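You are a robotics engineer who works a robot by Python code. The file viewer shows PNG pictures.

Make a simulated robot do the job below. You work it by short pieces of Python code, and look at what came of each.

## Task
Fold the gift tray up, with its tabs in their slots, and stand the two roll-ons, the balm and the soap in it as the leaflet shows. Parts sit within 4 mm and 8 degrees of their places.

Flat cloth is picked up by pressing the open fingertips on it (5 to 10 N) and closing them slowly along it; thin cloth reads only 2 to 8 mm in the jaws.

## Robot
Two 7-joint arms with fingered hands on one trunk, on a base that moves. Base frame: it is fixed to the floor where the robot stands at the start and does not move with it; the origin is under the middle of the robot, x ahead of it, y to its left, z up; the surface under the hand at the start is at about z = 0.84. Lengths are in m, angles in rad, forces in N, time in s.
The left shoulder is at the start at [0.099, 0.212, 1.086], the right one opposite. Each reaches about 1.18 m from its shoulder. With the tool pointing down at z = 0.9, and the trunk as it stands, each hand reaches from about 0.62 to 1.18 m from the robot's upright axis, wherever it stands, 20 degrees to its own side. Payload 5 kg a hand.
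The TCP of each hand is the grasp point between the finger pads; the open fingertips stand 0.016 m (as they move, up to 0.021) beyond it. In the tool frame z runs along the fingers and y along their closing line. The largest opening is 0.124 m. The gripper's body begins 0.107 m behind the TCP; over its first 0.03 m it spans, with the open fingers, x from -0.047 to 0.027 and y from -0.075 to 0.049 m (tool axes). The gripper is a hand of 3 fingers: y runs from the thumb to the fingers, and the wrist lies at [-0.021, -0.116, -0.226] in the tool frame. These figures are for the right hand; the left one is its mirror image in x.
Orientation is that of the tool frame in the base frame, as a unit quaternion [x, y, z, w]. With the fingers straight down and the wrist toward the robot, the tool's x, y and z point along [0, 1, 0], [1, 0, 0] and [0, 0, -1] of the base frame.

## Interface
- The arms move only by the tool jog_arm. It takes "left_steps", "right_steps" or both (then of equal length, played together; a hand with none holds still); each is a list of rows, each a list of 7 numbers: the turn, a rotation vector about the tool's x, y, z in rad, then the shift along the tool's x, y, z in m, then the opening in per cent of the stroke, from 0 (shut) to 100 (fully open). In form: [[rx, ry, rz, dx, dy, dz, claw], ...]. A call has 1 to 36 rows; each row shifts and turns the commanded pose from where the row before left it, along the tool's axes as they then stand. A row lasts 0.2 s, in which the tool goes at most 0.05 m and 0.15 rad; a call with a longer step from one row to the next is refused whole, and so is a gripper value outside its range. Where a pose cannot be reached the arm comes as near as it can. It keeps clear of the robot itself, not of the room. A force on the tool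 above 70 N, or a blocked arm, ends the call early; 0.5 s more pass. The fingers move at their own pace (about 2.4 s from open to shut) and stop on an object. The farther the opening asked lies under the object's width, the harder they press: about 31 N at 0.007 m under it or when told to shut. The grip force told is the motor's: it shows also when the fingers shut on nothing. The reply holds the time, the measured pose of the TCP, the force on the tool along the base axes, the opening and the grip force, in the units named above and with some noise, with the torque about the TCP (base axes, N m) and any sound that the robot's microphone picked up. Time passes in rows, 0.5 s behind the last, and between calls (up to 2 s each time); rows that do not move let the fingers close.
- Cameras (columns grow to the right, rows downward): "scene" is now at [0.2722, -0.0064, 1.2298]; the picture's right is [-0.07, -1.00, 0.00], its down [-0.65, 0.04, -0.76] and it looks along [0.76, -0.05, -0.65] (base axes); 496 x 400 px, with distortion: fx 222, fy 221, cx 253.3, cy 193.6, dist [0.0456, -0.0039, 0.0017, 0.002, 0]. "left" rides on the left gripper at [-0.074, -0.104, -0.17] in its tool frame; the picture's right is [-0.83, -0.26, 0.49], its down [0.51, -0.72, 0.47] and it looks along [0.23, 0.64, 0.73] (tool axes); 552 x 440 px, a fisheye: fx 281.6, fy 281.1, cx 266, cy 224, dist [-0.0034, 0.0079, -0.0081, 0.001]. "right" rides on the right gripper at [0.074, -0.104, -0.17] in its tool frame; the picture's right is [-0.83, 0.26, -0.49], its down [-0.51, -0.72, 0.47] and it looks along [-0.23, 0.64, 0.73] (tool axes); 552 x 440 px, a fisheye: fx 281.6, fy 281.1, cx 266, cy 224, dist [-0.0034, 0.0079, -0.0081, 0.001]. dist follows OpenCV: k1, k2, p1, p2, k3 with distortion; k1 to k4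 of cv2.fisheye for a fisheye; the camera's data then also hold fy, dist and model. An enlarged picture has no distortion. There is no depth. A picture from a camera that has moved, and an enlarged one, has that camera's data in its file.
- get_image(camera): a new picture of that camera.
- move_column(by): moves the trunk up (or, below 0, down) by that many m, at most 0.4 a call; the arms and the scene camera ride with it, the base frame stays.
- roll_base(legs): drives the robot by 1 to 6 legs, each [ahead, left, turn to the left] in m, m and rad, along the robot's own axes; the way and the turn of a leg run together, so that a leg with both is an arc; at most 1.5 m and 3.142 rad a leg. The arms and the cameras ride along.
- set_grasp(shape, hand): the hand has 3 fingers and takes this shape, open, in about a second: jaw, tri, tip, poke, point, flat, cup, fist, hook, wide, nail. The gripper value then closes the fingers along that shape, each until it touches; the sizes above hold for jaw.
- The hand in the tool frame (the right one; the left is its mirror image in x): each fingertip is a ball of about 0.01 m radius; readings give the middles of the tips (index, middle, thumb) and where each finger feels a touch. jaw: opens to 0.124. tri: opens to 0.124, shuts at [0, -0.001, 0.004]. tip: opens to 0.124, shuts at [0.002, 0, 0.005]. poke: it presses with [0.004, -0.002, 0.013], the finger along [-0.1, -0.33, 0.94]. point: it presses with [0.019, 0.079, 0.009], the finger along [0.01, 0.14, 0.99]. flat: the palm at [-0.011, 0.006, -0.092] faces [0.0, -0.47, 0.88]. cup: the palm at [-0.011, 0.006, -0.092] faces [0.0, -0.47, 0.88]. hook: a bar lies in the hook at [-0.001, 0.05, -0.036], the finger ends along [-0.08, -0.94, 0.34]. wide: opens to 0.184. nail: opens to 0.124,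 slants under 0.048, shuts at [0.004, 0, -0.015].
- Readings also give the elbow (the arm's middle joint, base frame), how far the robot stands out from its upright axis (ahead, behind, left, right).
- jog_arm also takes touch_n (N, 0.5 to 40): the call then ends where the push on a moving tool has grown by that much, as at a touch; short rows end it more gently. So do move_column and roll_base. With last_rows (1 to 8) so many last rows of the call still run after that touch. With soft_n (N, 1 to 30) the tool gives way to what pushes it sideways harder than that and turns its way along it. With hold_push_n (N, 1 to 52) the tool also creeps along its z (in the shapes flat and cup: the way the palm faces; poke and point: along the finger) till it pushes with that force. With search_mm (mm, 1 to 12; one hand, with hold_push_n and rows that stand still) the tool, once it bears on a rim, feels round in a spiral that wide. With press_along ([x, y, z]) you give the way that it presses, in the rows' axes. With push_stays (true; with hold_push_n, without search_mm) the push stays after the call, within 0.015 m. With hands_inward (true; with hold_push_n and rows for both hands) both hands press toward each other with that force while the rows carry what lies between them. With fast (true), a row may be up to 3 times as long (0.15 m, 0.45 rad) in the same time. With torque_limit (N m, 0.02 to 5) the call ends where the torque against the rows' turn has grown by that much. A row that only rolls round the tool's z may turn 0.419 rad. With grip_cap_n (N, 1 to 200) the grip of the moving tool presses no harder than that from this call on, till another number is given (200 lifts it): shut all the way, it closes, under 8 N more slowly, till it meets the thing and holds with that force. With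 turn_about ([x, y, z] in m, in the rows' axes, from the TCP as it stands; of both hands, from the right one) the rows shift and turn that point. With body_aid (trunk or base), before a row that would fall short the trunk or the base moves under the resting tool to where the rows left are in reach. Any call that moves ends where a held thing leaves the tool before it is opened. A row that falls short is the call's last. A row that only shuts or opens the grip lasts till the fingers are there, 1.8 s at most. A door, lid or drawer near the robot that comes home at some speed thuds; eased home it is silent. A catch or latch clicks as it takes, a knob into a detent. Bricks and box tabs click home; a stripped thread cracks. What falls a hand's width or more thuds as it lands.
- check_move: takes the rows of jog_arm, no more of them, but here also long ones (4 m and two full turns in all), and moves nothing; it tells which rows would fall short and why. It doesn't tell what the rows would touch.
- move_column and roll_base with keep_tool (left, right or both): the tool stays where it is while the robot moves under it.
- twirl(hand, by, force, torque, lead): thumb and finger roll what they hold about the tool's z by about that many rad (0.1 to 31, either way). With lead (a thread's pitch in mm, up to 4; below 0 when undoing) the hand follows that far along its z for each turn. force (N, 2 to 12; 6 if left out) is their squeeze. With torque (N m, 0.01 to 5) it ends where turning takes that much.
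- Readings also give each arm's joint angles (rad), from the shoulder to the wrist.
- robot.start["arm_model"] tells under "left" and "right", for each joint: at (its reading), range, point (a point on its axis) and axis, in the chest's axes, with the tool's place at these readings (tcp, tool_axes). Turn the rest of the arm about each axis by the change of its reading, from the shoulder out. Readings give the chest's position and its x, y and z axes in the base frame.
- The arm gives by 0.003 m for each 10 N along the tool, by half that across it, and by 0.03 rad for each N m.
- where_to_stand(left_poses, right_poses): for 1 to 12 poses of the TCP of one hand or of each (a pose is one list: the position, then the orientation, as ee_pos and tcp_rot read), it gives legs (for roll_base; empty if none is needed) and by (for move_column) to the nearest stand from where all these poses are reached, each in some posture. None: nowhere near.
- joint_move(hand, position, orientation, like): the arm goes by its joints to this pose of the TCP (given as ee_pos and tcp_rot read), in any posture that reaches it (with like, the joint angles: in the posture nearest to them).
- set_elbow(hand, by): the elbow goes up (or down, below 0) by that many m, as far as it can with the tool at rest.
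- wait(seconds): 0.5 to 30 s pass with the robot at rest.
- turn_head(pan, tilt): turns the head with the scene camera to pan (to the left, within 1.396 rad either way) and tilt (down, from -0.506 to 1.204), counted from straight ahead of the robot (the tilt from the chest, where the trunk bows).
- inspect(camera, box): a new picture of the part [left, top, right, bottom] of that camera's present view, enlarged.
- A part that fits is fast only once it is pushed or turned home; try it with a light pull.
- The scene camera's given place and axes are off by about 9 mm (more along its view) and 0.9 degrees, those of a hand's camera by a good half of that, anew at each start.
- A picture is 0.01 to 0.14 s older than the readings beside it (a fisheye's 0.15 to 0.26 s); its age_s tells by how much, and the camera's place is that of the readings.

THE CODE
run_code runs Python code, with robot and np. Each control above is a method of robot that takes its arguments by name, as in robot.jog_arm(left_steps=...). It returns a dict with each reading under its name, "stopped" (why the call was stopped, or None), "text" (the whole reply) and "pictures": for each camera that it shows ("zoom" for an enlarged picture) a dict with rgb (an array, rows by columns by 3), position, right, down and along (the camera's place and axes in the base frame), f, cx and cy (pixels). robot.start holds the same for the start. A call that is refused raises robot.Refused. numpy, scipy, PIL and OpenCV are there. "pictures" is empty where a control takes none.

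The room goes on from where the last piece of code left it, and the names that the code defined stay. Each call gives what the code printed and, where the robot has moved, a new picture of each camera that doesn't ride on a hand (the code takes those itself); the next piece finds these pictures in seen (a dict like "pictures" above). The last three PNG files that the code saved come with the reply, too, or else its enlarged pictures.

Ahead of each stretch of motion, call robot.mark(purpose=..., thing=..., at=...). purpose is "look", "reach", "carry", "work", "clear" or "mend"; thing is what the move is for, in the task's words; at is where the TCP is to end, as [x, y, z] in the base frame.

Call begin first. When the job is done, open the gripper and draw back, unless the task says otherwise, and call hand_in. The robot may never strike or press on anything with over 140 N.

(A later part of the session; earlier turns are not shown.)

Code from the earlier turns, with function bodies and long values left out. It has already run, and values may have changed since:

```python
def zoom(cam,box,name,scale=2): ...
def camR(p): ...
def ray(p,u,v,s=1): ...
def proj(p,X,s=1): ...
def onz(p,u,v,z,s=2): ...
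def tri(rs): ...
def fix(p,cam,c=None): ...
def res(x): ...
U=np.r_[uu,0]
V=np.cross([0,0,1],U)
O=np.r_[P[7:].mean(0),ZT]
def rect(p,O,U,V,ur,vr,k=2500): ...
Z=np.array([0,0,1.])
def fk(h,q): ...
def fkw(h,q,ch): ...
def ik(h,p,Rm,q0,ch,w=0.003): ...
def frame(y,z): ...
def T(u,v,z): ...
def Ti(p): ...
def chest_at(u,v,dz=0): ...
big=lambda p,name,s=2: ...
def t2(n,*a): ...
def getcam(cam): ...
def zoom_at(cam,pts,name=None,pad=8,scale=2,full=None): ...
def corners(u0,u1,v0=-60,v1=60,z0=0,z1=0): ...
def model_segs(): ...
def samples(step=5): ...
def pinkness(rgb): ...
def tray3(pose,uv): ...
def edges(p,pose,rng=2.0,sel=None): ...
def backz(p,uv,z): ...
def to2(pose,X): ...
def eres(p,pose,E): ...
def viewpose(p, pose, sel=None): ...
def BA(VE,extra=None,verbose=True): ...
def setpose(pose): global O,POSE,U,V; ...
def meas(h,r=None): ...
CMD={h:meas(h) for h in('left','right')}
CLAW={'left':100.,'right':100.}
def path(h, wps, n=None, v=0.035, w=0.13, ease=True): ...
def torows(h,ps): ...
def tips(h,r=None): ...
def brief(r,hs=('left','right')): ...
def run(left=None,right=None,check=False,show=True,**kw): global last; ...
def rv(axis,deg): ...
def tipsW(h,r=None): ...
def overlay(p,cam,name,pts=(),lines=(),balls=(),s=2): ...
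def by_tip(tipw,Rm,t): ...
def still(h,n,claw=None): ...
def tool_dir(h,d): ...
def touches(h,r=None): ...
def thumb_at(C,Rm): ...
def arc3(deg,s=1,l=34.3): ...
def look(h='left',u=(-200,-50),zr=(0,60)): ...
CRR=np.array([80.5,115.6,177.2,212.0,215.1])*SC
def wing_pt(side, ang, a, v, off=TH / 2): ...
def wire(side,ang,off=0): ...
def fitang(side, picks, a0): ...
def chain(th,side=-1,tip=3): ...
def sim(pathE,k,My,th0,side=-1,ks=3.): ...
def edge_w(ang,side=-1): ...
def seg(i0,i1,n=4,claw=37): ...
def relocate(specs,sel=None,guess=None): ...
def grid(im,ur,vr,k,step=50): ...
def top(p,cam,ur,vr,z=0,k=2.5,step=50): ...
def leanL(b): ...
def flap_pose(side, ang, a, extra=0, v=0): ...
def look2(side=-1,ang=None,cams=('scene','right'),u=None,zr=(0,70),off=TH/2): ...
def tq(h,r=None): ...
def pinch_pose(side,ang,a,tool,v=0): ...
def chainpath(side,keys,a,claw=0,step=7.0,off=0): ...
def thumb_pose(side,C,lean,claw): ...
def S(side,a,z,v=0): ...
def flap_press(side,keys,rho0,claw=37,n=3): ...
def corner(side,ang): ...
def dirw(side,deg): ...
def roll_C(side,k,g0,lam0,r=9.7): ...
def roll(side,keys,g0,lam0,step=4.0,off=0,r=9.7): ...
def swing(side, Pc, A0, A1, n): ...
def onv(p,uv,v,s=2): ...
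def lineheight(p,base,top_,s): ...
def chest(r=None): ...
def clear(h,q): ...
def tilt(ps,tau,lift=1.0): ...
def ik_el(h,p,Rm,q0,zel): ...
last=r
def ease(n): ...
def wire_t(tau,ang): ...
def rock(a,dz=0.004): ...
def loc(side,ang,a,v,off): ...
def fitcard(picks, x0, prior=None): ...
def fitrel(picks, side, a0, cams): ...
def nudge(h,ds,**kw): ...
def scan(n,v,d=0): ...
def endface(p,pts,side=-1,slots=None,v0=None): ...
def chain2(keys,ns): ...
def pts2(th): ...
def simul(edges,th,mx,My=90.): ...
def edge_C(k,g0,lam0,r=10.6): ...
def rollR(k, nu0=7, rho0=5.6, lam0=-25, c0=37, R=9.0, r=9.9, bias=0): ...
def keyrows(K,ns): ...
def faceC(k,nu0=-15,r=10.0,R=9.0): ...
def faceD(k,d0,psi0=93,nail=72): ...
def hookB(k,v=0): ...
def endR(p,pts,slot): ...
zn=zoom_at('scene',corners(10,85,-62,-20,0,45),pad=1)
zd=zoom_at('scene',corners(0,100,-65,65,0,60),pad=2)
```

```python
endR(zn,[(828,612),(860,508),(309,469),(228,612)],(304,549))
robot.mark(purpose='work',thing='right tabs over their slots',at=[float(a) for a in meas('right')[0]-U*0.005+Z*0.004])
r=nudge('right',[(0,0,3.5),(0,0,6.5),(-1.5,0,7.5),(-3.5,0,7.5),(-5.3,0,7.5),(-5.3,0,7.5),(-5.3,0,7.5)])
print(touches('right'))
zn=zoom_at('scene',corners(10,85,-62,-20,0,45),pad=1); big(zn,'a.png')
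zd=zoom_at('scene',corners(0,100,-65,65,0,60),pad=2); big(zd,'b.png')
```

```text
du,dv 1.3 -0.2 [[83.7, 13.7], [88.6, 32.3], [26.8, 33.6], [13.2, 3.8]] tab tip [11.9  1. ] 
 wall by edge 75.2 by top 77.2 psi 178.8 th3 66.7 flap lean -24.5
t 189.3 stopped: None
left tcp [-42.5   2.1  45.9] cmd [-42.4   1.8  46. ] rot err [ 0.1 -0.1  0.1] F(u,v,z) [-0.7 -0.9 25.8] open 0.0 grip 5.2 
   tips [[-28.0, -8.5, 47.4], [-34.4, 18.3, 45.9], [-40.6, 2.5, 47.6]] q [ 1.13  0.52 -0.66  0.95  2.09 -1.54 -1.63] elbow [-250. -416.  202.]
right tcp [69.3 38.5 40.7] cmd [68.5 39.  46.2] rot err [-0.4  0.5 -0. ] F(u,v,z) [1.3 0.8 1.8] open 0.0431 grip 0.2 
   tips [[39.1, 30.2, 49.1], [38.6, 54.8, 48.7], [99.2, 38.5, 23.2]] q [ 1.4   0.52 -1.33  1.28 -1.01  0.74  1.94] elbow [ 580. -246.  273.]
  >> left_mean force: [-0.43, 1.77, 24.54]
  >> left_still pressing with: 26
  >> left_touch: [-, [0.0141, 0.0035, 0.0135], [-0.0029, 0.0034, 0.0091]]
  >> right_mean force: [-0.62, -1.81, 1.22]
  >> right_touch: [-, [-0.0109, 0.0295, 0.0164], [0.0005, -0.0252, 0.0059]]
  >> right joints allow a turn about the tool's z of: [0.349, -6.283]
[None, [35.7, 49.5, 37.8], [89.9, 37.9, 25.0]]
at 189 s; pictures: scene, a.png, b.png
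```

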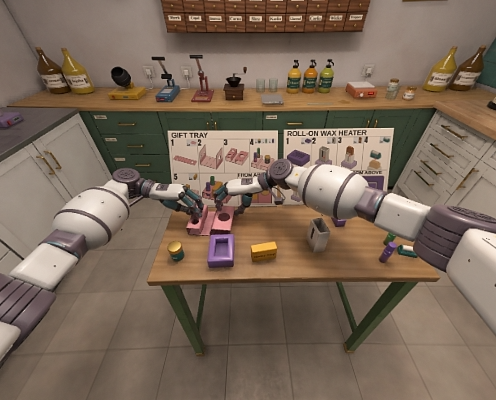

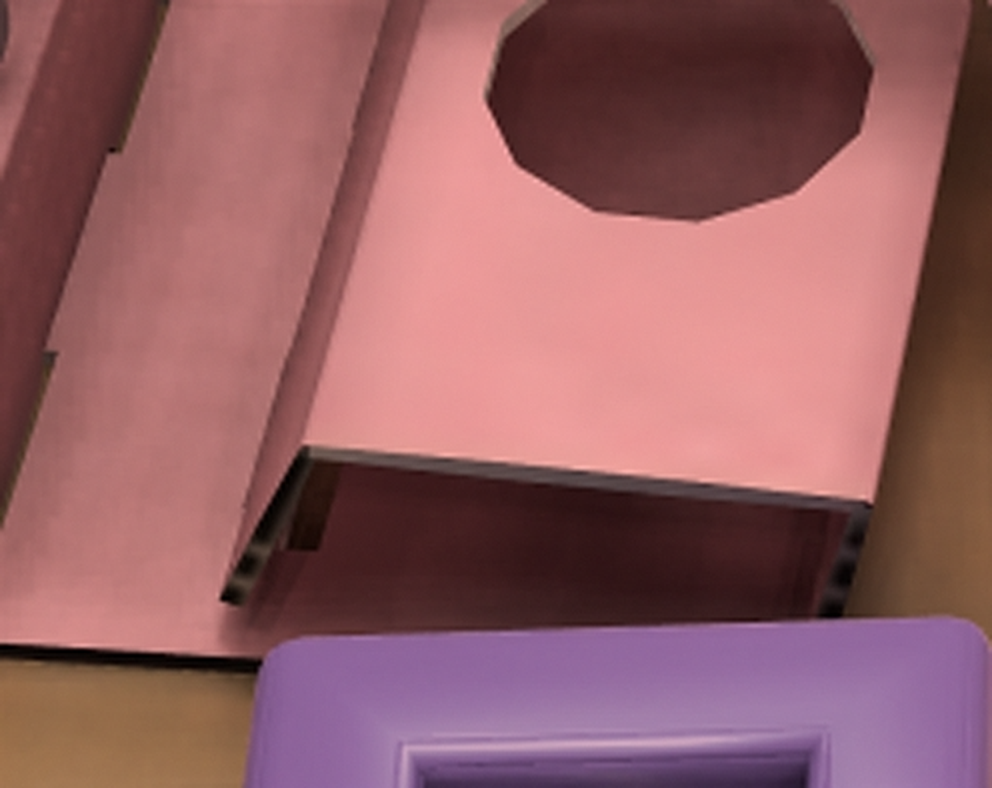

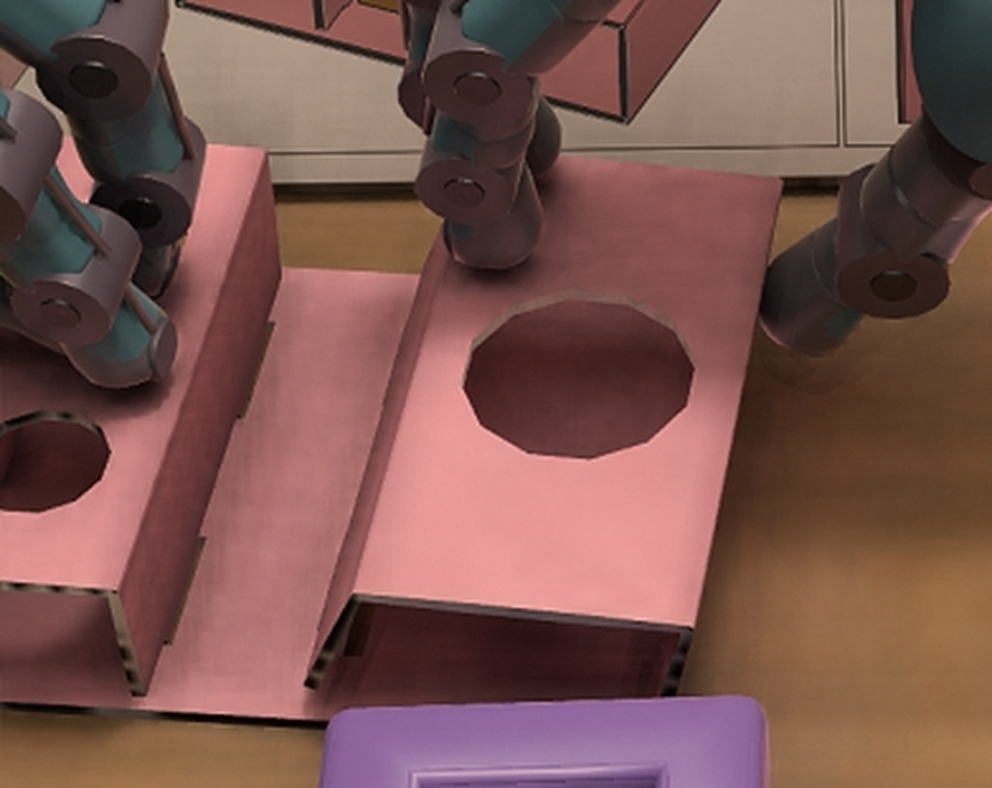

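```python
endR(zn,[(828,612),(860,508),(310,454),(230,602)],(302,549))
def fing_pose(F,lean,claw):
    Rm=rv(V,-lean)@frame(-U,-Z); return (T(*F)-Rm@np.array([0,claw*0.00062+0.0105,0.0045]),Rm,claw)
pm,Rm=meas('right'); CMD['right']=(pm-U*0.0006-Z*0.0005,CMD['right'][1])
wl=[fing_pose(F,-24,c) for F,c in (((34,38,58),42),((25,38,70),50),((21,38,85),55),((20,38,70),55),((28,38,57),55))]
ps=path('right',wl,n=12)+[wl[-1]]
sv=CMD['right']; CMD['right']=ps[-1][:2]; CLAW['right']=55
wl=[fing_pose(F,-24,c) for F,c in (((17,38,66),55),((20,38,86),55),((40,38,100),55))]
ps+=path('right',wl,n=6)+[wl[-1]]
CMD['right']=sv; CLAW['right']=36
for a in ps: print(Ti(a[0]+a[1]@np.array([0,-(a[2]*0.00062+0.011),0.0035])).round(1),Ti(a[0]+a[1]@np.array([0,(a[2]*0.00062+0.0105),0.0045])).round(1),round(a[2]))
robot.mark(purpose='mend',thing='right flap, folded back to square',at=[float(a) for a in ps[11][0]])
r=run(right=ps)
zd=zoom_at('scene',corners(0,100,-65,65,0,90),pad=2); overlay(zd,'scene','b.png',lines=wire(1,(77,52,90),0))
```

```text
du,dv 1.3 0.1 [[83.9, 13.8], [88.8, 32.3], [27.4, 36.2], [13.9, 5.7]] tab tip [12.6  2.9] 
 wall by edge 75.2 by top 76.9 psi 176.4 th3 69.7 flap lean -23.9
[99.8 38.1 26.2] [35.6 38.1 54. ] 39
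[101.9  38.   29.7] [33.5 38.  59.1] 43
[101.7  38.   33.4] [29.1 38.  64.7] 46
[101.7  38.   37.7] [24.7 38.  70.9] 50
[102.4  38.   44.8] [22.9 38.  79.1] 52
[103.3  38.   49.4] [21.2 38.  84.8] 55
[102.9  38.   46.1] [20.5 38.  81.7] 55
[102.4  38.   38.5] [20.1 38.  74.1] 55
[102.6  38.   32.5] [20.2 38.  68.1] 55
[104.5  38.   28. ] [22.2 38.  63.6] 55
[107.5  38.   24.3] [25.2 38.  59.9] 55
[110.4  38.   21.4] [28. 38. 57.] 55
[110.4  38.   21.4] [28. 38. 57.] 55
[102.4  38.   25.8] [20.  38.  61.3] 55
[99.5 38.  33.6] [17.1 38.  69.2] 55
[101.2  38.   46. ] [18.8 38.  81.6] 55
[105.2  38.   55. ] [22.9 38.  90.6] 55
[113.8  38.   61.1] [31.5 38.  96.7] 55
[122.4  38.   64.4] [ 40.  38. 100.] 55
[122.4  38.   64.4] [ 40.  38. 100.] 55
t 193.5 stopped: None
left tcp [-42.6   2.1  45.9] cmd [-42.4   1.8  46. ] rot err [ 0.1 -0.1  0.1] F(u,v,z) [-0.9 -1.1 25.4] open 0.0 grip 5.1 
   tips [[-28.0, -8.4, 47.4], [-34.5, 18.0, 46.0], [-40.5, 2.1, 48.8]] q [ 1.13  0.52 -0.66  0.95  2.1  -1.54 -1.63] elbow [-250. -416.  202.]
right tcp [82.5 36.5 87.4] cmd [82.6 38.  86. ] rot err [-0.7  0.9 -0.3] F(u,v,z) [0.1 0.6 1. ] open 0.0676 grip 0.1 
   tips [[39.7, 27.7, 100.1], [40.4, 51.7, 99.4], [122.2, 36.3, 68.1]] q [ 1.46  0.56 -1.35  1.35 -1.02  0.76  2.03] elbow [ 597. -235.  306.]
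  >> left_still pressing with: 26
  >> left_touch: [-, [0.0147, 0.003, 0.0116], [-0.0029, 0.0026, 0.0075]]
  >> right joints allow a turn about the tool's z of: [0.349, -6.283]
at 194 s; pictures: scene, b.png
```

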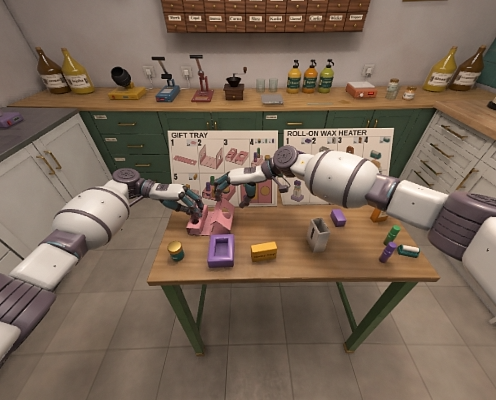

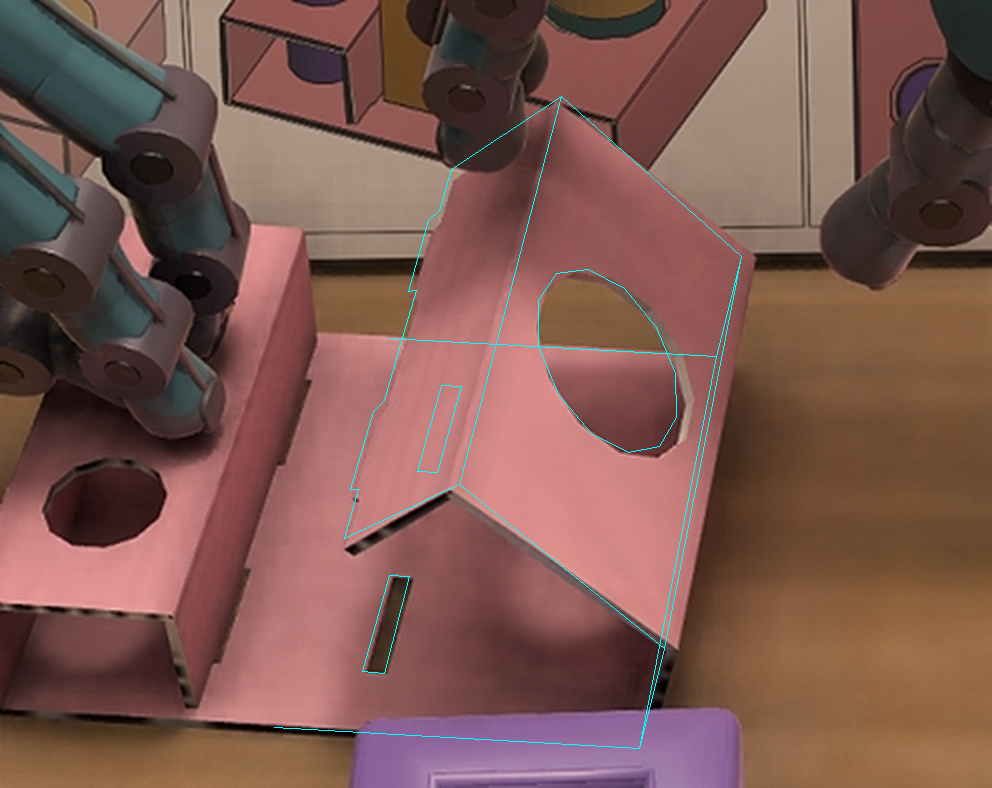

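```python
zd=zoom_at('scene',corners(-70,130,-62,62,0,100),'zd.png',pad=2)
overlay(zd,'scene','zd_o.png',lines=wire(1,[76,55,90])+wire(-1,[90,90,92]),balls=tipsW('right'))
pr=getcam('right'); overlay(pr,'right','pr.png',lines=wire(1,[76,55,90]))
brief(last)
print(zd['rgb'].shape)
```

```text
t 193.5 stopped: None
left tcp [-42.6   2.1  45.9] cmd [-42.4   1.8  46. ] rot err [ 0.1 -0.1  0.1] F(u,v,z) [-0.9 -1.1 25.4] open 0.0 grip 5.1 
   tips [[-28.0, -8.4, 47.4], [-34.5, 18.0, 46.0], [-40.5, 2.1, 48.8]] q [ 1.13  0.52 -0.66  0.95  2.1  -1.54 -1.63] elbow [-250. -416.  202.]
right tcp [82.5 36.5 87.4] cmd [82.6 38.  86. ] rot err [-0.7  0.9 -0.3] F(u,v,z) [0.1 0.6 1. ] open 0.0676 grip 0.1 
   tips [[39.7, 27.7, 100.1], [40.4, 51.7, 99.4], [122.2, 36.3, 68.1]] q [ 1.46  0.56 -1.35  1.35 -1.02  0.76  2.03] elbow [ 597. -235.  306.]
  >> left_still pressing with: 26
  >> left_touch: [-, [0.0147, 0.003, 0.0116], [-0.0029, 0.0026, 0.0075]]
  >> right joints allow a turn about the tool's z of: [0.349, -6.283]
(394, 496, 3)
at 194 s; pictures: zd.png, zd_o.png, pr.png
```

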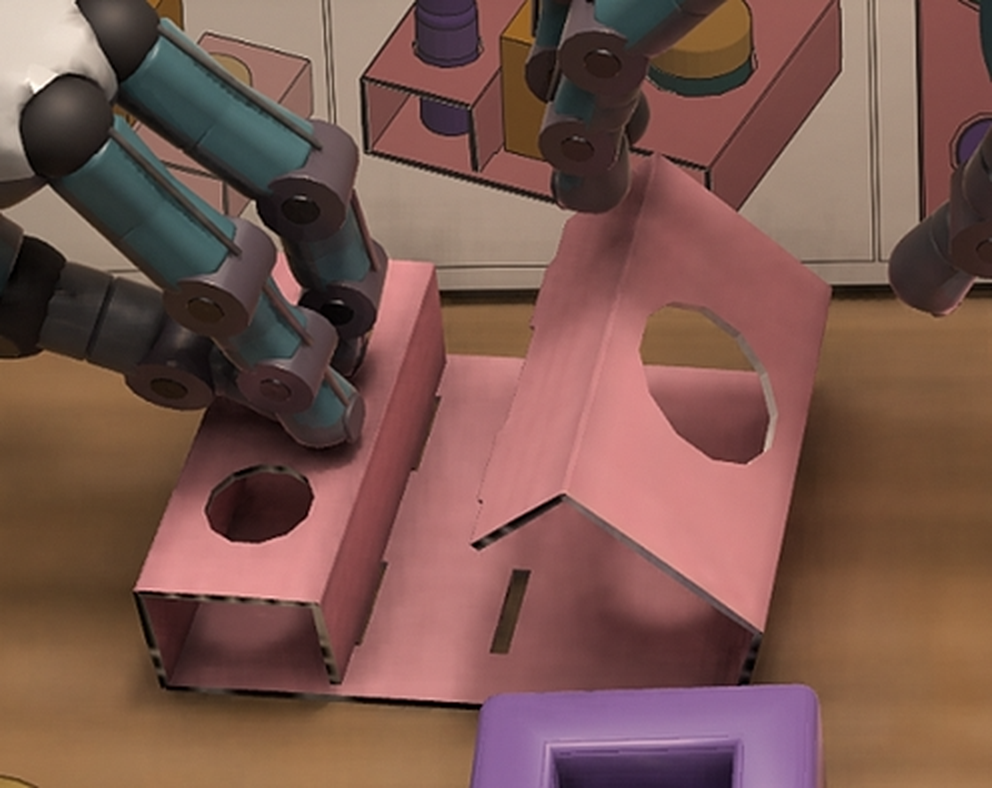

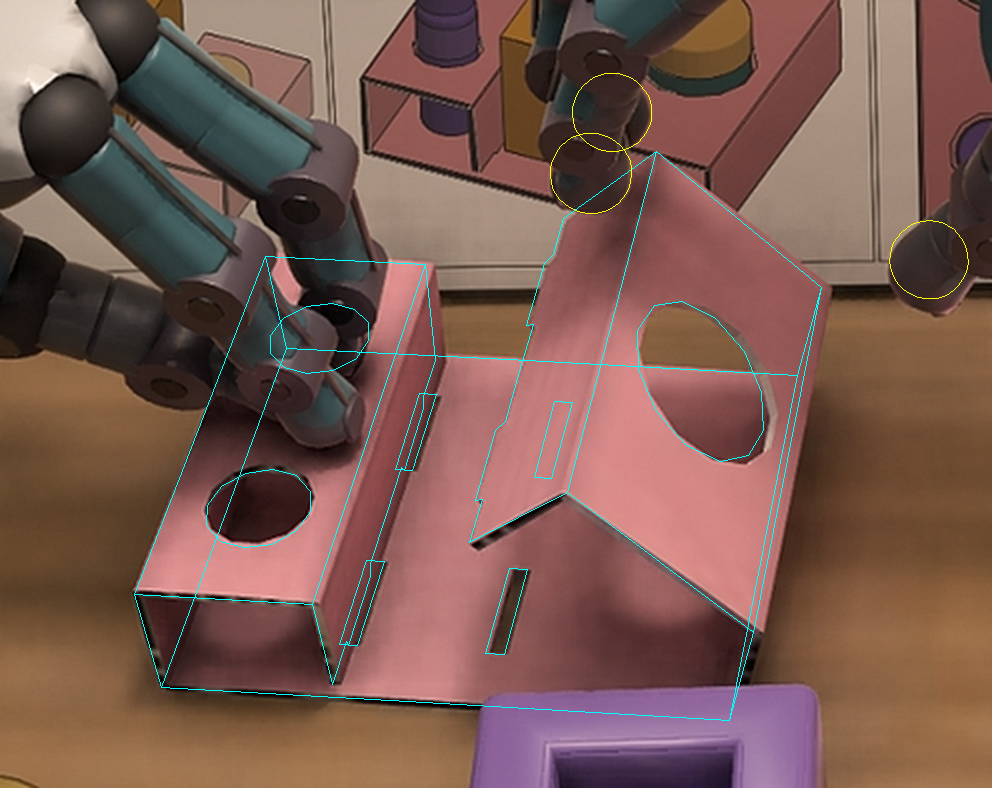

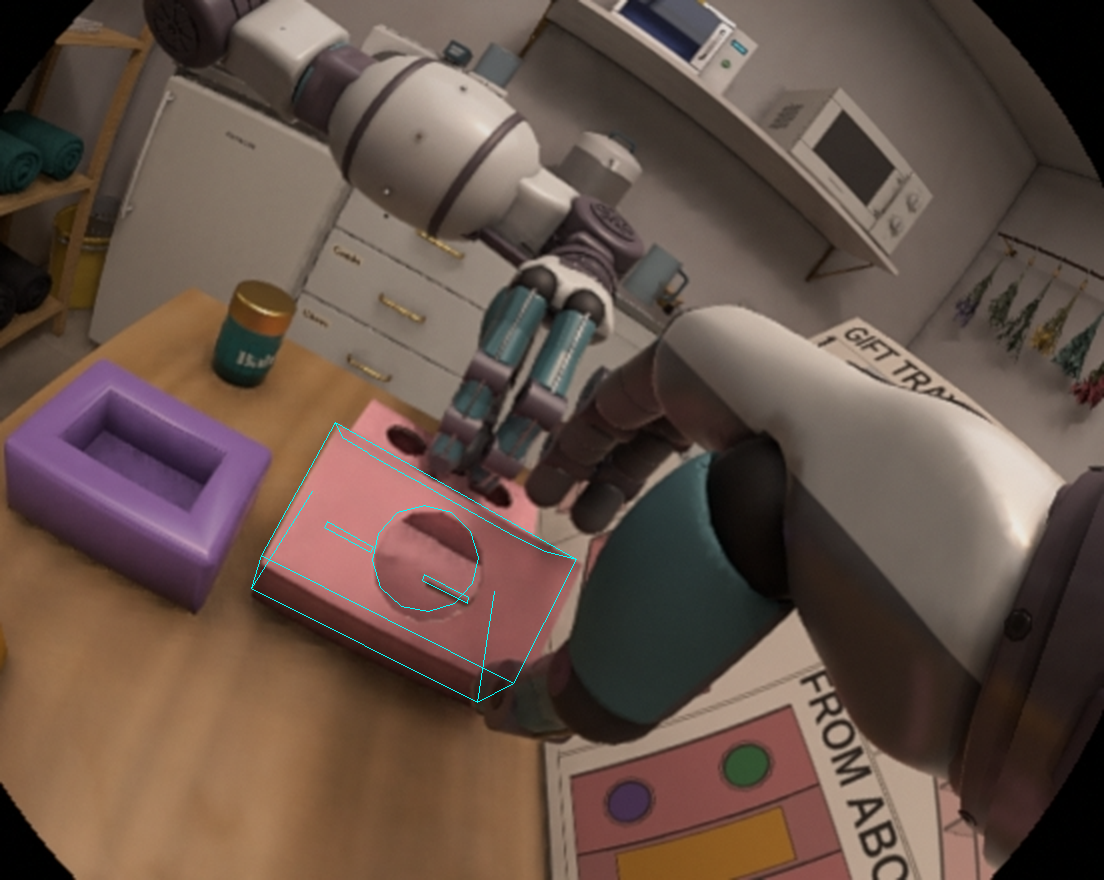

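```python
a=fitang(1,[(zd,'scene',(759,636),CRR[1],-59.7,0),(zd,'scene',(565,498),CRR[2],-59.7,0),(zd,'scene',(476,545),CRR[3],-56.8,0)],[76,55,90])
for ang in ([76,55,90],[76,70,90],[76,85,90],[76,95,90],[80,90,90],[85,88,90],[88,87,90],[90,85,90],[90,90,90]):
    print(ang,'c2',Ti(wing_pt(1,ang,CRR[1],0,0))[[0,2]].round(1),'corner',Ti(corner(1,ang))[[0,2]].round(1),'tab',Ti(wing_pt(1,ang,CRR[4],0,0))[[0,2]].round(1))
zn=zoom_at('scene',corners(0,100,-62,-20,0,85),'zn.png',pad=1)
```

```text
angles [74.2 58.1 90.3] res [-1. -2.  3. -2. -2.  3.]
[76, 55, 90] c2 [89.3 33. ] corner [48.8 79.7] tab [20.  54.7]
[76, 70, 90] c2 [89.3 33. ] corner [38.1 67.6] tab [16.8 36.1]
[76, 85, 90] c2 [89.3 33. ] corner [30.9 53.2] tab [18.5 17.2]
[76, 95, 90] c2 [89.3 33. ] corner [28.3 42.7] tab [22.3  5.1]
[80, 90, 90] c2 [86.9 33.5] corner [26.  44.3] tab [19.4  6.8]
[85, 88, 90] c2 [83.9 33.9] corner [22.5 41.5] tab [17.9  3.7]
[88, 87, 90] c2 [82.  34.1] corner [20.4 39.4] tab [17.1  1.6]
[90, 85, 90] c2 [80.8 34.1] corner [19.2 39.5] tab [15.9  1.6]
[90, 90, 90] c2 [80.8 34.1] corner [19.  34.1] tab [19. -4.]
at 194 s; pictures: zn.png
```

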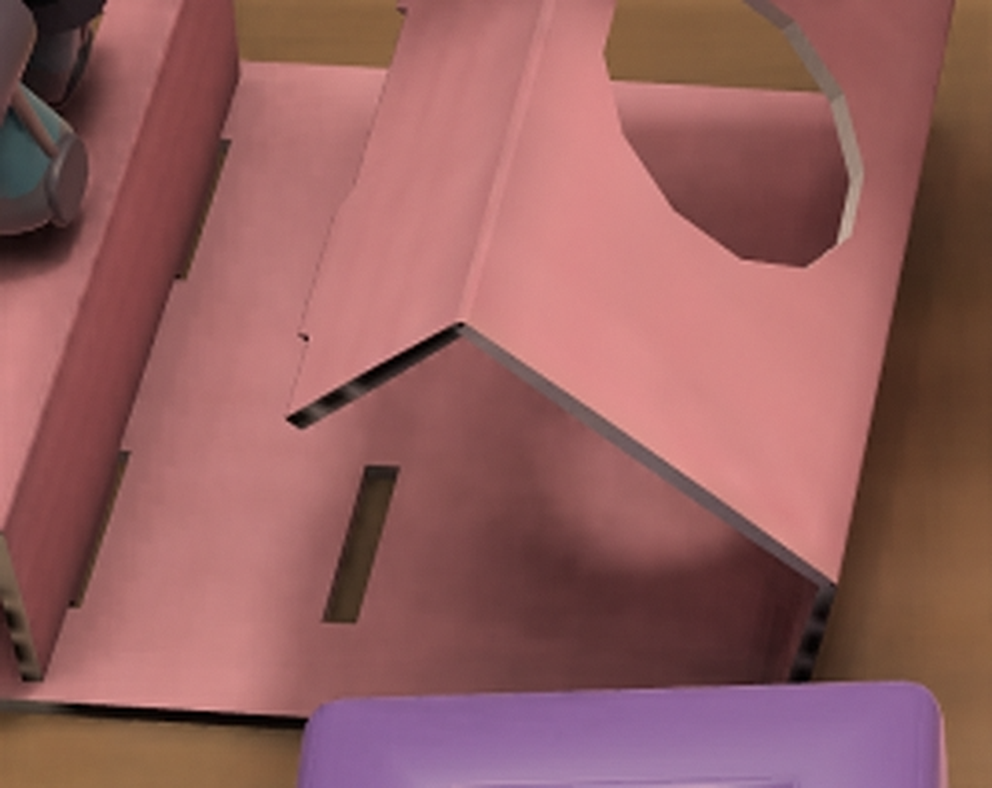

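```python
CMD['right']=meas('right')
wps=[fing_pose((54,38,99),-24,50),fing_pose((64,38,87),-24,42),fing_pose((62,38,77),-24,38),fing_pose((56.5,38,69.5),-24,36),fing_pose((48,38,61),-24,36),fing_pose((40,38,55.5),-24,36)]
ps=path('right',wps,n=20)
for p_,R_,c_ in ps[::2]:
    print(Ti(p_+R_@np.array([0,c_*0.00062+0.0105,0.0045])).round(1),Ti(p_+R_@np.array([0,-(c_*0.00062+0.011),0.0035])).round(1),round(c_))
run(right=ps,check=True)
robot.mark(purpose='work',thing='gift tray, right wing',at=list(map(float,ps[-1][0])))
r=run(right=ps+[ps[-1]])
zn=zoom_at('scene',corners(10,85,-62,-20,0,45),'zn.png',pad=1)
zd=zoom_at('scene',corners(-70,130,-62,62,0,100),'zd.png',pad=2)
```

```text
[ 42.8  37.2 100.5] [124.6  36.6  66.6] 54
[49.7 37.8 99.8] [128.6  37.6  66.4] 52
[56.3 38.  97.7] [131.3  38.   65.4] 48
[62.9 38.  89.5] [132.2  38.   59.7] 43
[63.5 38.  81.4] [128.7  38.   53.5] 40
[60.4 38.  74.4] [122.8  38.   47.8] 37
[55.8 38.  68.7] [116.6  38.   42.8] 36
[50.9 38.  63.6] [111.7  38.   37.6] 36
[46.1 38.  59.5] [107.   38.   33.6] 36
[41.8 38.  56.6] [102.7  38.   30.6] 36
20 rows: every row is in reach
right fingertips at the last pose, as now bent (base frame): [[0.828, 0.18, 0.9], [0.85, 0.17, 0.9], [0.801, 0.102, 0.866]]
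t 198.0 stopped: None
left tcp [-42.6   2.1  45.8] cmd [-42.4   1.8  46. ] rot err [ 0.1 -0.1  0.1] F(u,v,z) [-0.8  0.2 25.1] open 0.0 grip 4.8 
   tips [[-28.0, -8.4, 47.3], [-34.5, 18.0, 45.9], [-40.5, 2.1, 48.7]] q [ 1.13  0.52 -0.66  0.95  2.1  -1.54 -1.63] elbow [-250. -416.  202.]
right tcp [71.8 39.7 45.8] cmd [71.8 38.  46.3] rot err [ 0.1 -0.1  0.1] F(u,v,z) [0.8 0.5 1.3] open 0.0446 grip 0.0 
   tips [[40.7, 31.9, 54.7], [41.0, 55.9, 54.9], [100.8, 40.3, 29.5]] q [ 1.4   0.52 -1.33  1.27 -1.    0.75  1.93] elbow [ 581. -244.  278.]
  >> left_still pressing with: 26
  >> left_touch: [-, [0.0146, 0.0032, 0.013], [-0.0031, 0.0031, 0.0085]]
  >> right_touch: [-, [-0.0108, 0.0294, 0.0158], -]
  >> right joints allow a turn about the tool's z of: [0.524, -6.283]
at 198 s; pictures: scene, zn.png, zd.png
```

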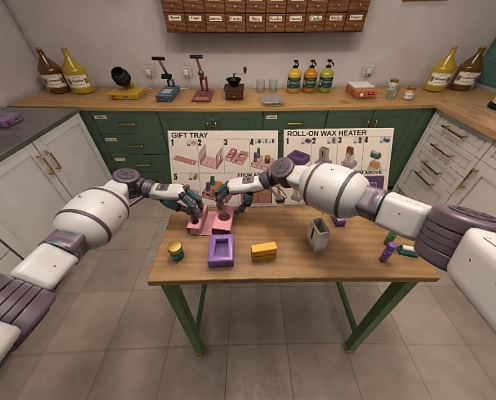

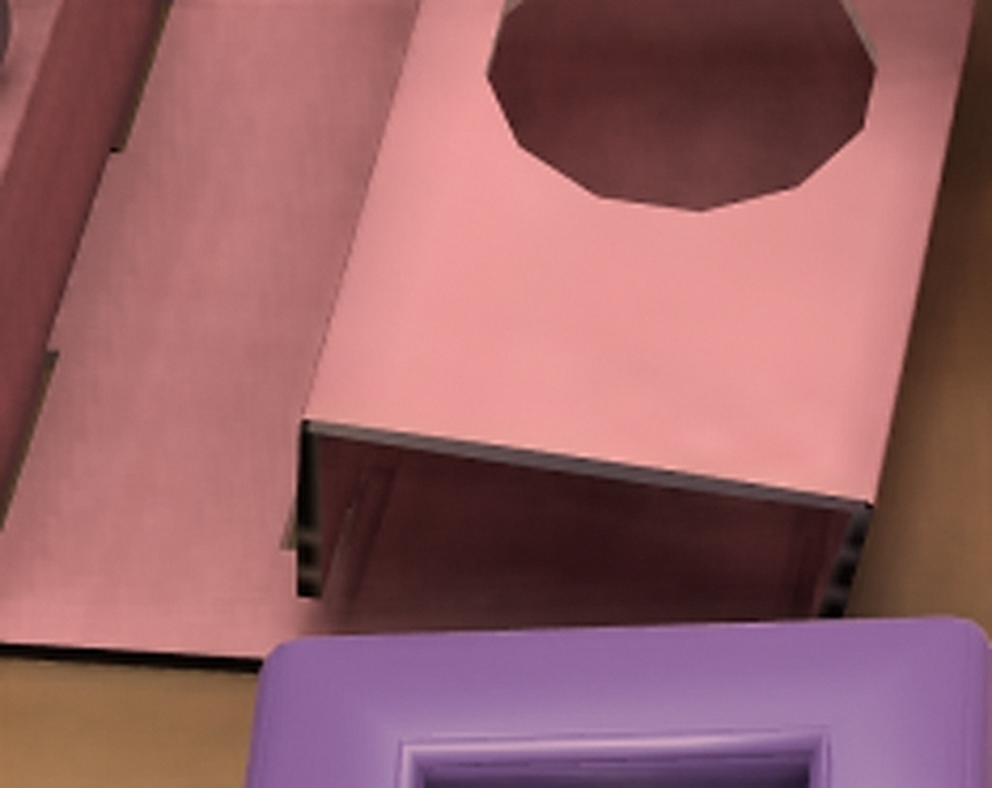

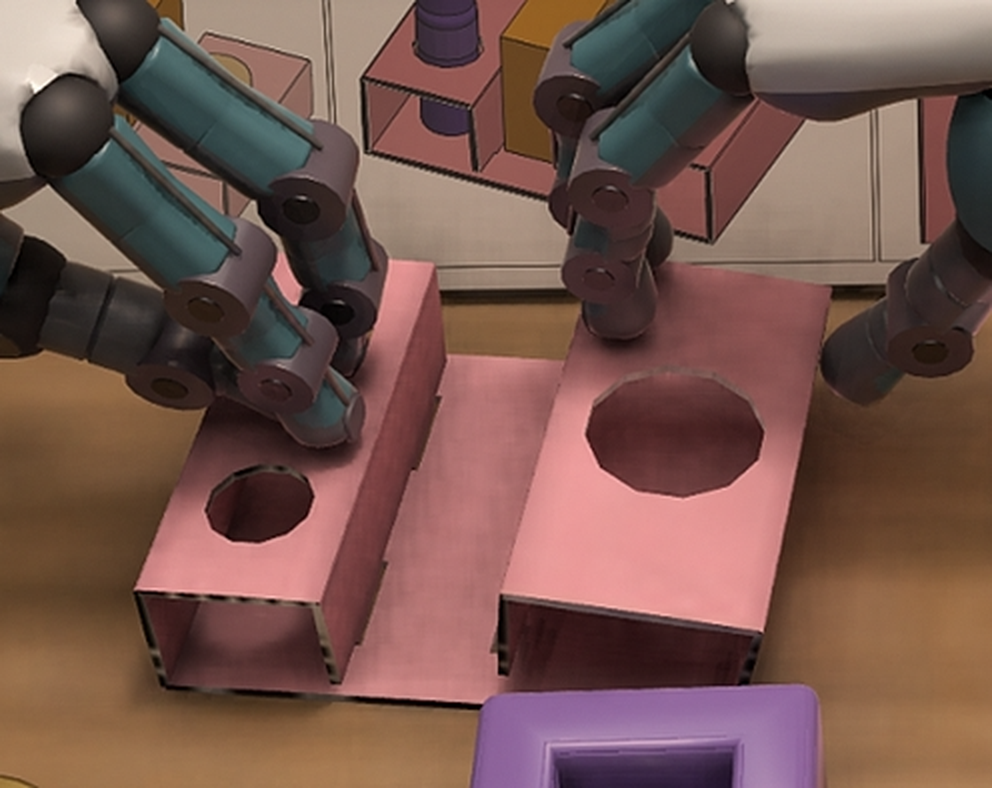

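```python
endR(zn,[(833,610),(860,509),(310,428),(310,596)],(290,549))
a=fitang(1,[(zn,'scene',(860,509),CRR[1],-59.7,0),(zn,'scene',(310,428),CRR[2],-59.7,0),(zn,'scene',(310,596),CRR[3],-56.8,0)],[76,95,90])
print(Ti(wing_pt(1,a,CRR[4],0,0)))
overlay(zn,'scene','zn_o.png',lines=wire(1,a))
pl=zoom_at('left',corners(0,90,-62,62,0,50),'pl.png',pad=4)
```

```text
du,dv -0.3 0.0 [[85.9, 14.3], [90.2, 32.3], [29.4, 40.8], [24.8, 7.8]] tab tip [24.4  4.7] 
 wall by edge 76.6 by top 74.5 psi 172.0 th3 90.1 flap lean -7.9
angles [74.5 97.4 90.4] res [ 3. -3. -1. -4. -1.  5.]
[23.8945  0.      3.8231]
at 198 s; pictures: zn_o.png, pl.png
```

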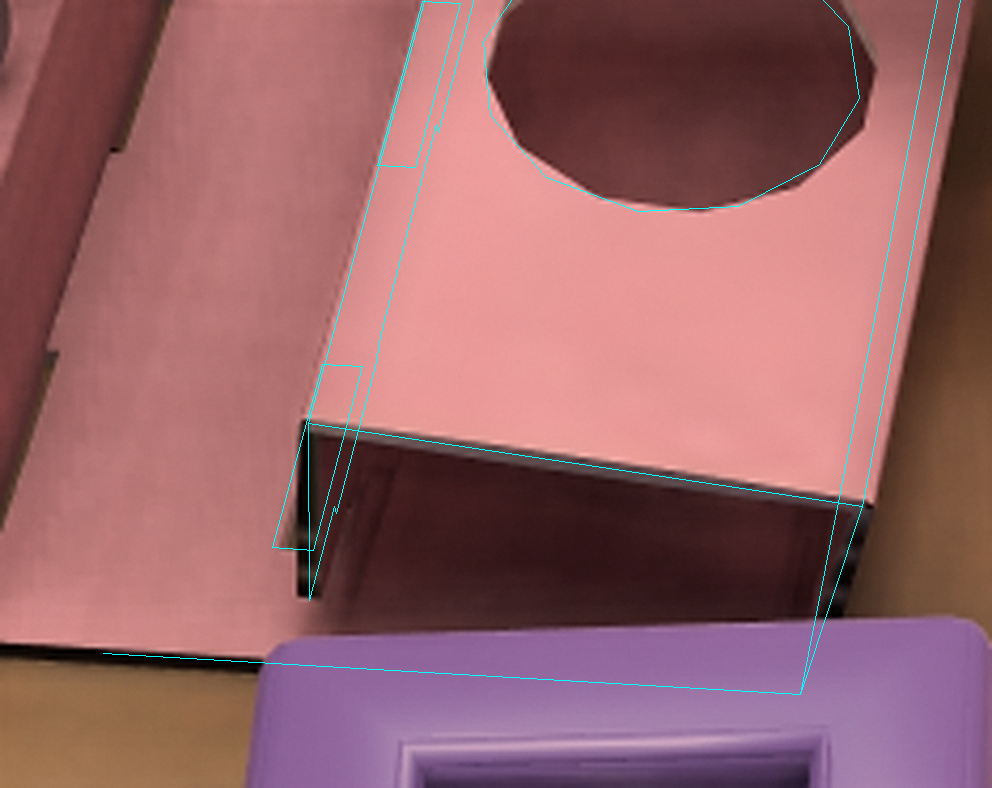

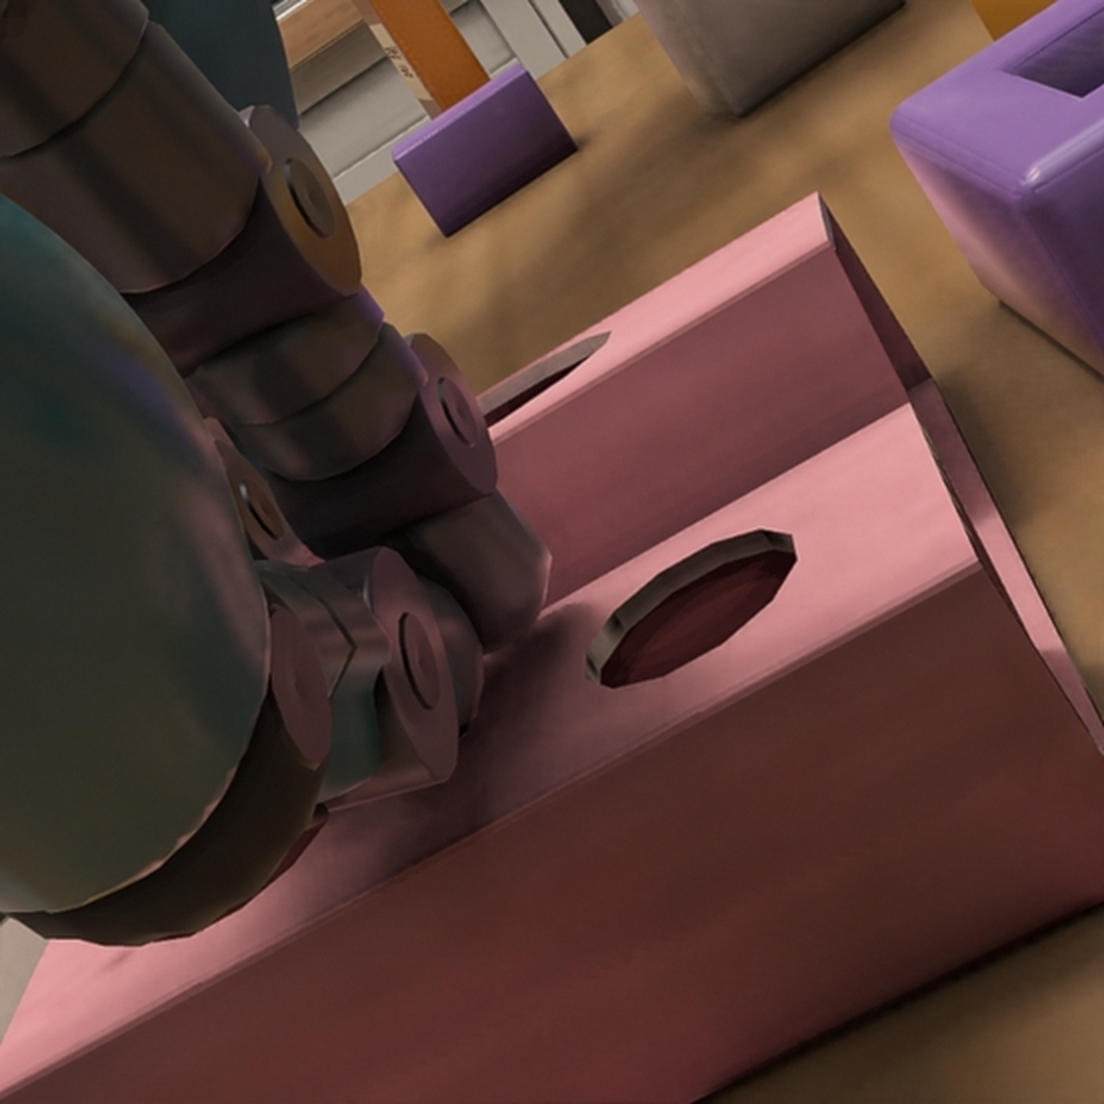

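```python
robot.mark(purpose='work',thing='gift tray, right wing',at=list(map(float,CMD['right'][0]-U*0.0055-Z*0.001)))
r=nudge('right',[(-1,0,-0.2),(-2,0,-0.4),(-3,0,-0.6),(-4,0,-0.8),(-5,0,-1.0),(-5.5,0,-1.0),(-5.5,0,-1.0)])
zn=zoom_at('scene',corners(10,85,-62,-20,0,45),'zn.png',pad=1)
```

```text
t 199.8 stopped: None
left tcp [-42.6   2.1  45.9] cmd [-42.4   1.8  46. ] rot err [ 0.1 -0.1  0.1] F(u,v,z) [-1.7 -0.7 24.5] open 0.0 grip 5.1 
   tips [[-28.0, -8.4, 47.4], [-34.5, 18.0, 46.0], [-40.5, 2.1, 48.8]] q [ 1.13  0.52 -0.66  0.95  2.1  -1.54 -1.63] elbow [-250. -416.  202.]
right tcp [67.5 39.4 44.4] cmd [66.3 38.  45.3] rot err [ 0.  -0.1  0.1] F(u,v,z) [ 2.3 -0.9  0.6] open 0.0447 grip 0.0 
   tips [[36.4, 31.5, 53.3], [36.1, 54.2, 52.8], [96.7, 39.7, 26.3]] q [ 1.4   0.51 -1.34  1.27 -1.    0.75  1.93] elbow [ 577. -239.  278.]
  >> left_still pressing with: 26
  >> left_touch: [-, [0.0138, 0.0039, 0.0131], [-0.0025, 0.0031, 0.0077]]
  >> right_touch: [-, [-0.0121, 0.0297, 0.0162], [-0.0001, -0.0247, 0.0056]]
  >> right joints allow a turn about the tool's z of: [0.524, -6.283]
at 200 s; pictures: scene, zn.png
```

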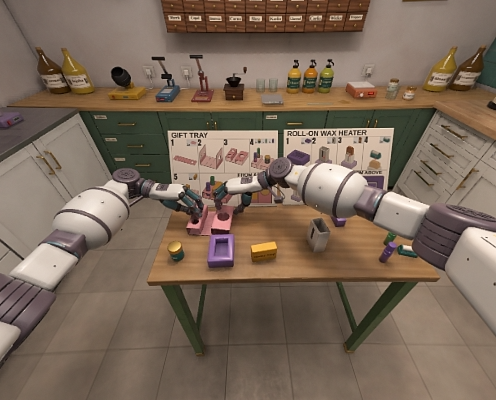

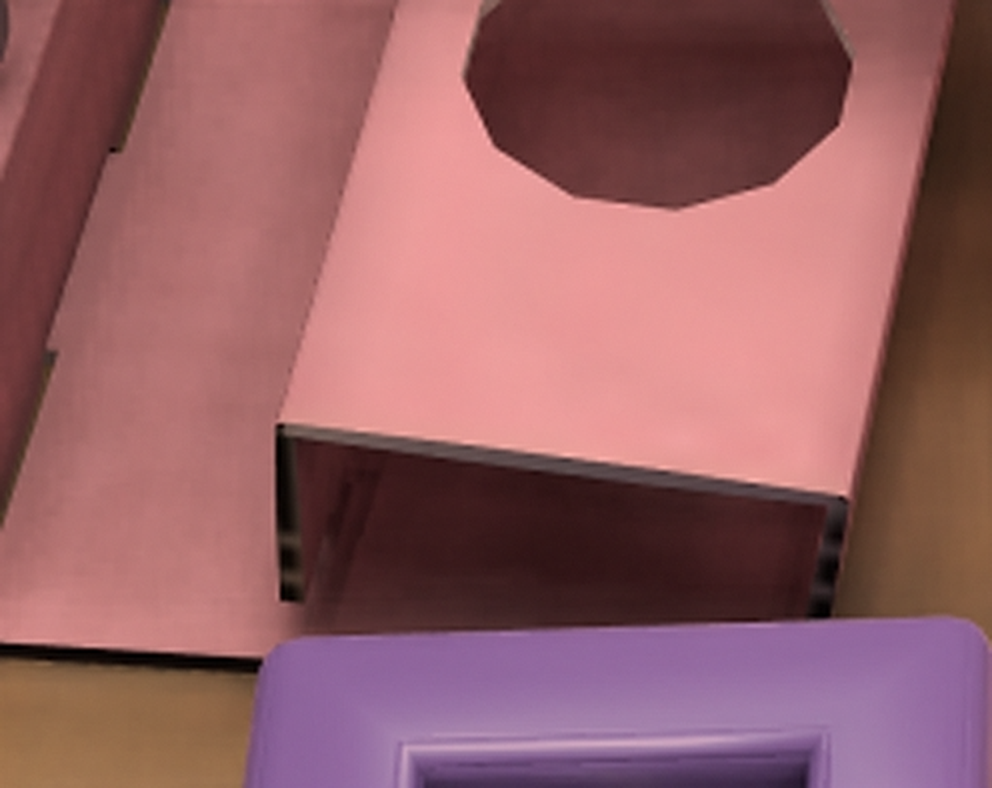

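```python
endR(zn,[(820,610),(835,503),(286,430),(292,601)],(302,549))
```

```text
du,dv 1.3 0.1 [[83.0, 14.1], [86.0, 32.9], [25.2, 40.1], [21.2, 6.5]] tab tip [20.8  3.5] 
 wall by edge 80.9 by top 81.5 psi 173.3 th3 89.9 flap lean -6.9
at 200 s; pictures: none, as the robot has not moved
```

```python
r=nudge('right',[(-0.9,0,-0.3),(-1.8,0,-0.6),(-2.6,0,-0.9),(-2.6,0,-0.9)])
zn=zoom_at('scene',corners(10,85,-62,-20,0,45),'zn.png',pad=1)
```

```text
t 201.0 stopped: None
left tcp [-42.6   2.1  45.9] cmd [-42.4   1.8  46. ] rot err [ 0.1 -0.1  0.1] F(u,v,z) [-0.7 -1.2 25. ] open 0.0 grip 5.5 
   tips [[-28.0, -8.4, 47.4], [-34.5, 18.0, 46.0], [-40.5, 2.1, 48.8]] q [ 1.13  0.52 -0.66  0.95  2.1  -1.54 -1.63] elbow [-250. -416.  202.]
right tcp [64.3 40.1 43.4] cmd [63.7 38.  44.4] rot err [ 0.  -0.1  0.1] F(u,v,z) [ 2.7 -1.   1.7] open 0.0438 grip 0.0 
   tips [[33.1, 32.3, 52.3], [32.9, 55.0, 51.8], [92.6, 39.4, 25.8]] q [ 1.4   0.5  -1.34  1.26 -1.    0.75  1.94] elbow [ 575. -238.  278.]
  >> left_still pressing with: 26
  >> left_touch: [-, [0.0144, 0.0042, 0.0133], [-0.003, 0.0031, 0.0086]]
  >> right_touch: [-, [-0.0117, 0.0289, 0.0161], [0.0009, -0.0246, 0.007]]
  >> right joints allow a turn about the tool's z of: [0.524, -6.283]
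at 201 s; pictures: scene, zn.png
```

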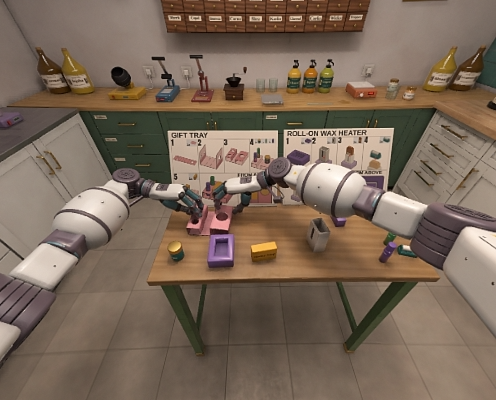

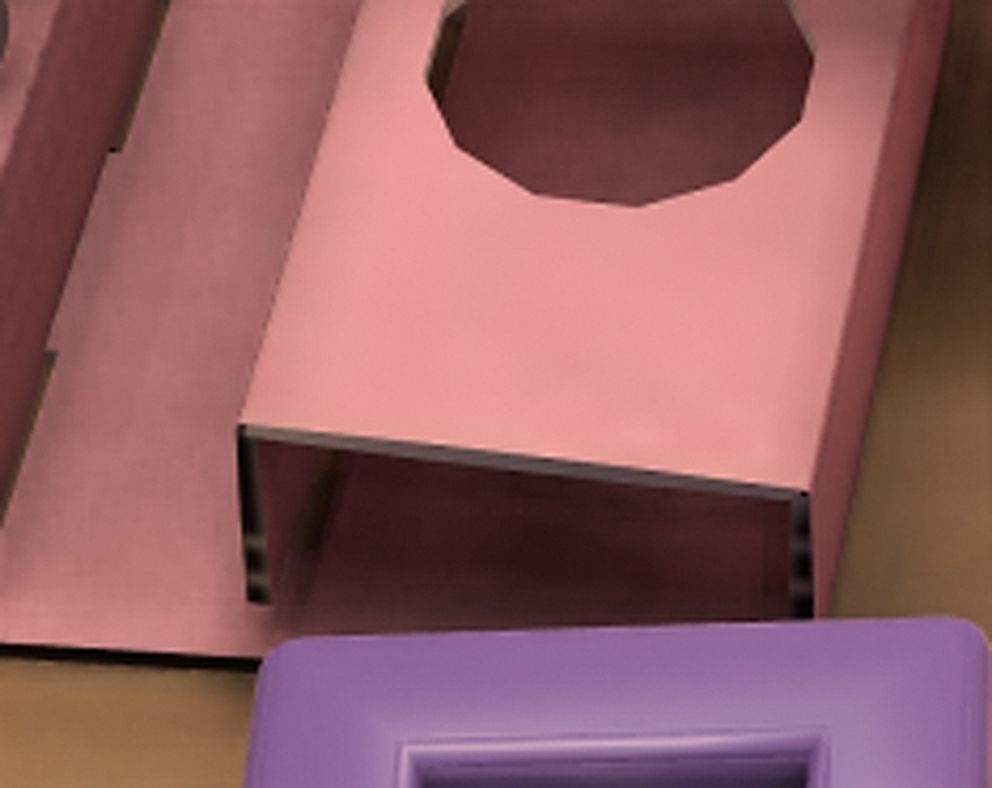

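```python
endR(zn,[(801,610),(798,498),(247,431),(259,603)],(302,549))
for t1 in (87,88,89):
  for t2 in (85,86,87,88,89,90):
    print(t1,t2,Ti(wing_pt(1,[t1,t2,90],CRR[4],0,0))[[0,2]].round(1),end=' | ')
  print()
```

```text
du,dv 1.3 0.2 [[80.8, 13.9], [81.9, 33.4], [20.8, 39.6], [17.3, 5.8]] tab tip [16.9  2.7] 
 wall by edge 86.8 by top 88.2 psi 174.3 th3 89.8 flap lean -5.9
87 85 [16.1  5. ] | 87 86 [16.6  3.8] | 87 87 [17.2  2.7] | 87 88 [17.7  1.5] | 87 89 [18.3  0.4] | 87 90 [18.9 -0.7] | 
88 85 [16.   3.8] | 88 86 [16.6  2.7] | 88 87 [17.1  1.6] | 88 88 [17.7  0.4] | 88 89 [18.3 -0.7] | 88 90 [18.9 -1.8] | 
89 85 [15.9  2.7] | 89 86 [16.5  1.6] | 89 87 [17.1  0.4] | 89 88 [17.7 -0.7] | 89 89 [18.3 -1.8] | 89 90 [18.9 -2.9] |
at 201 s; pictures: none, as the robot has not moved
```

```python
robot.mark(purpose='work',thing='gift tray, right tabs into their slots',at=list(map(float,CMD['right'][0]-Z*0.0045)))
r=nudge('right',[(0.1*k,0,-0.75*k) for k in range(1,7)]+[(0.6,0,-4.5)])
zn=zoom_at('scene',corners(10,85,-62,-20,0,45),'zn.png',pad=1)
```

```text
t 202.9 stopped: None
left tcp [-42.6   2.1  45.9] cmd [-42.4   1.8  46. ] rot err [ 0.1 -0.1  0.1] F(u,v,z) [-0.4  0.1 25.3] open 0.0 grip 5.2 
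   tips [[-28.0, -8.4, 47.4], [-34.5, 18.0, 46.0], [-40.5, 2.1, 48.8]] q [ 1.13  0.52 -0.66  0.95  2.09 -1.54 -1.63] elbow [-250. -416.  202.]
right tcp [65.  40.7 39.2] cmd [64.3 38.  39.9] rot err [ 0.1 -0.1  0.1] F(u,v,z) [ 2.7 -1.1  3.5] open 0.0431 grip 0.2 
   tips [[33.8, 32.9, 48.1], [33.7, 56.1, 48.4], [93.9, 40.7, 22.5]] q [ 1.4   0.5  -1.33  1.26 -1.    0.75  1.92] elbow [ 571. -242.  275.]
  >> left_still pressing with: 26
  >> left_touch: [-, [0.0136, 0.004, 0.0128], [-0.0031, 0.0038, 0.0093]]
  >> right_touch: [-, [-0.0124, 0.0286, 0.016], [0.0001, -0.0237, 0.0074]]
  >> right joints allow a turn about the tool's z of: [0.524, -6.283]
  >> heard: click, click
at 203 s; pictures: scene, zn.png
```

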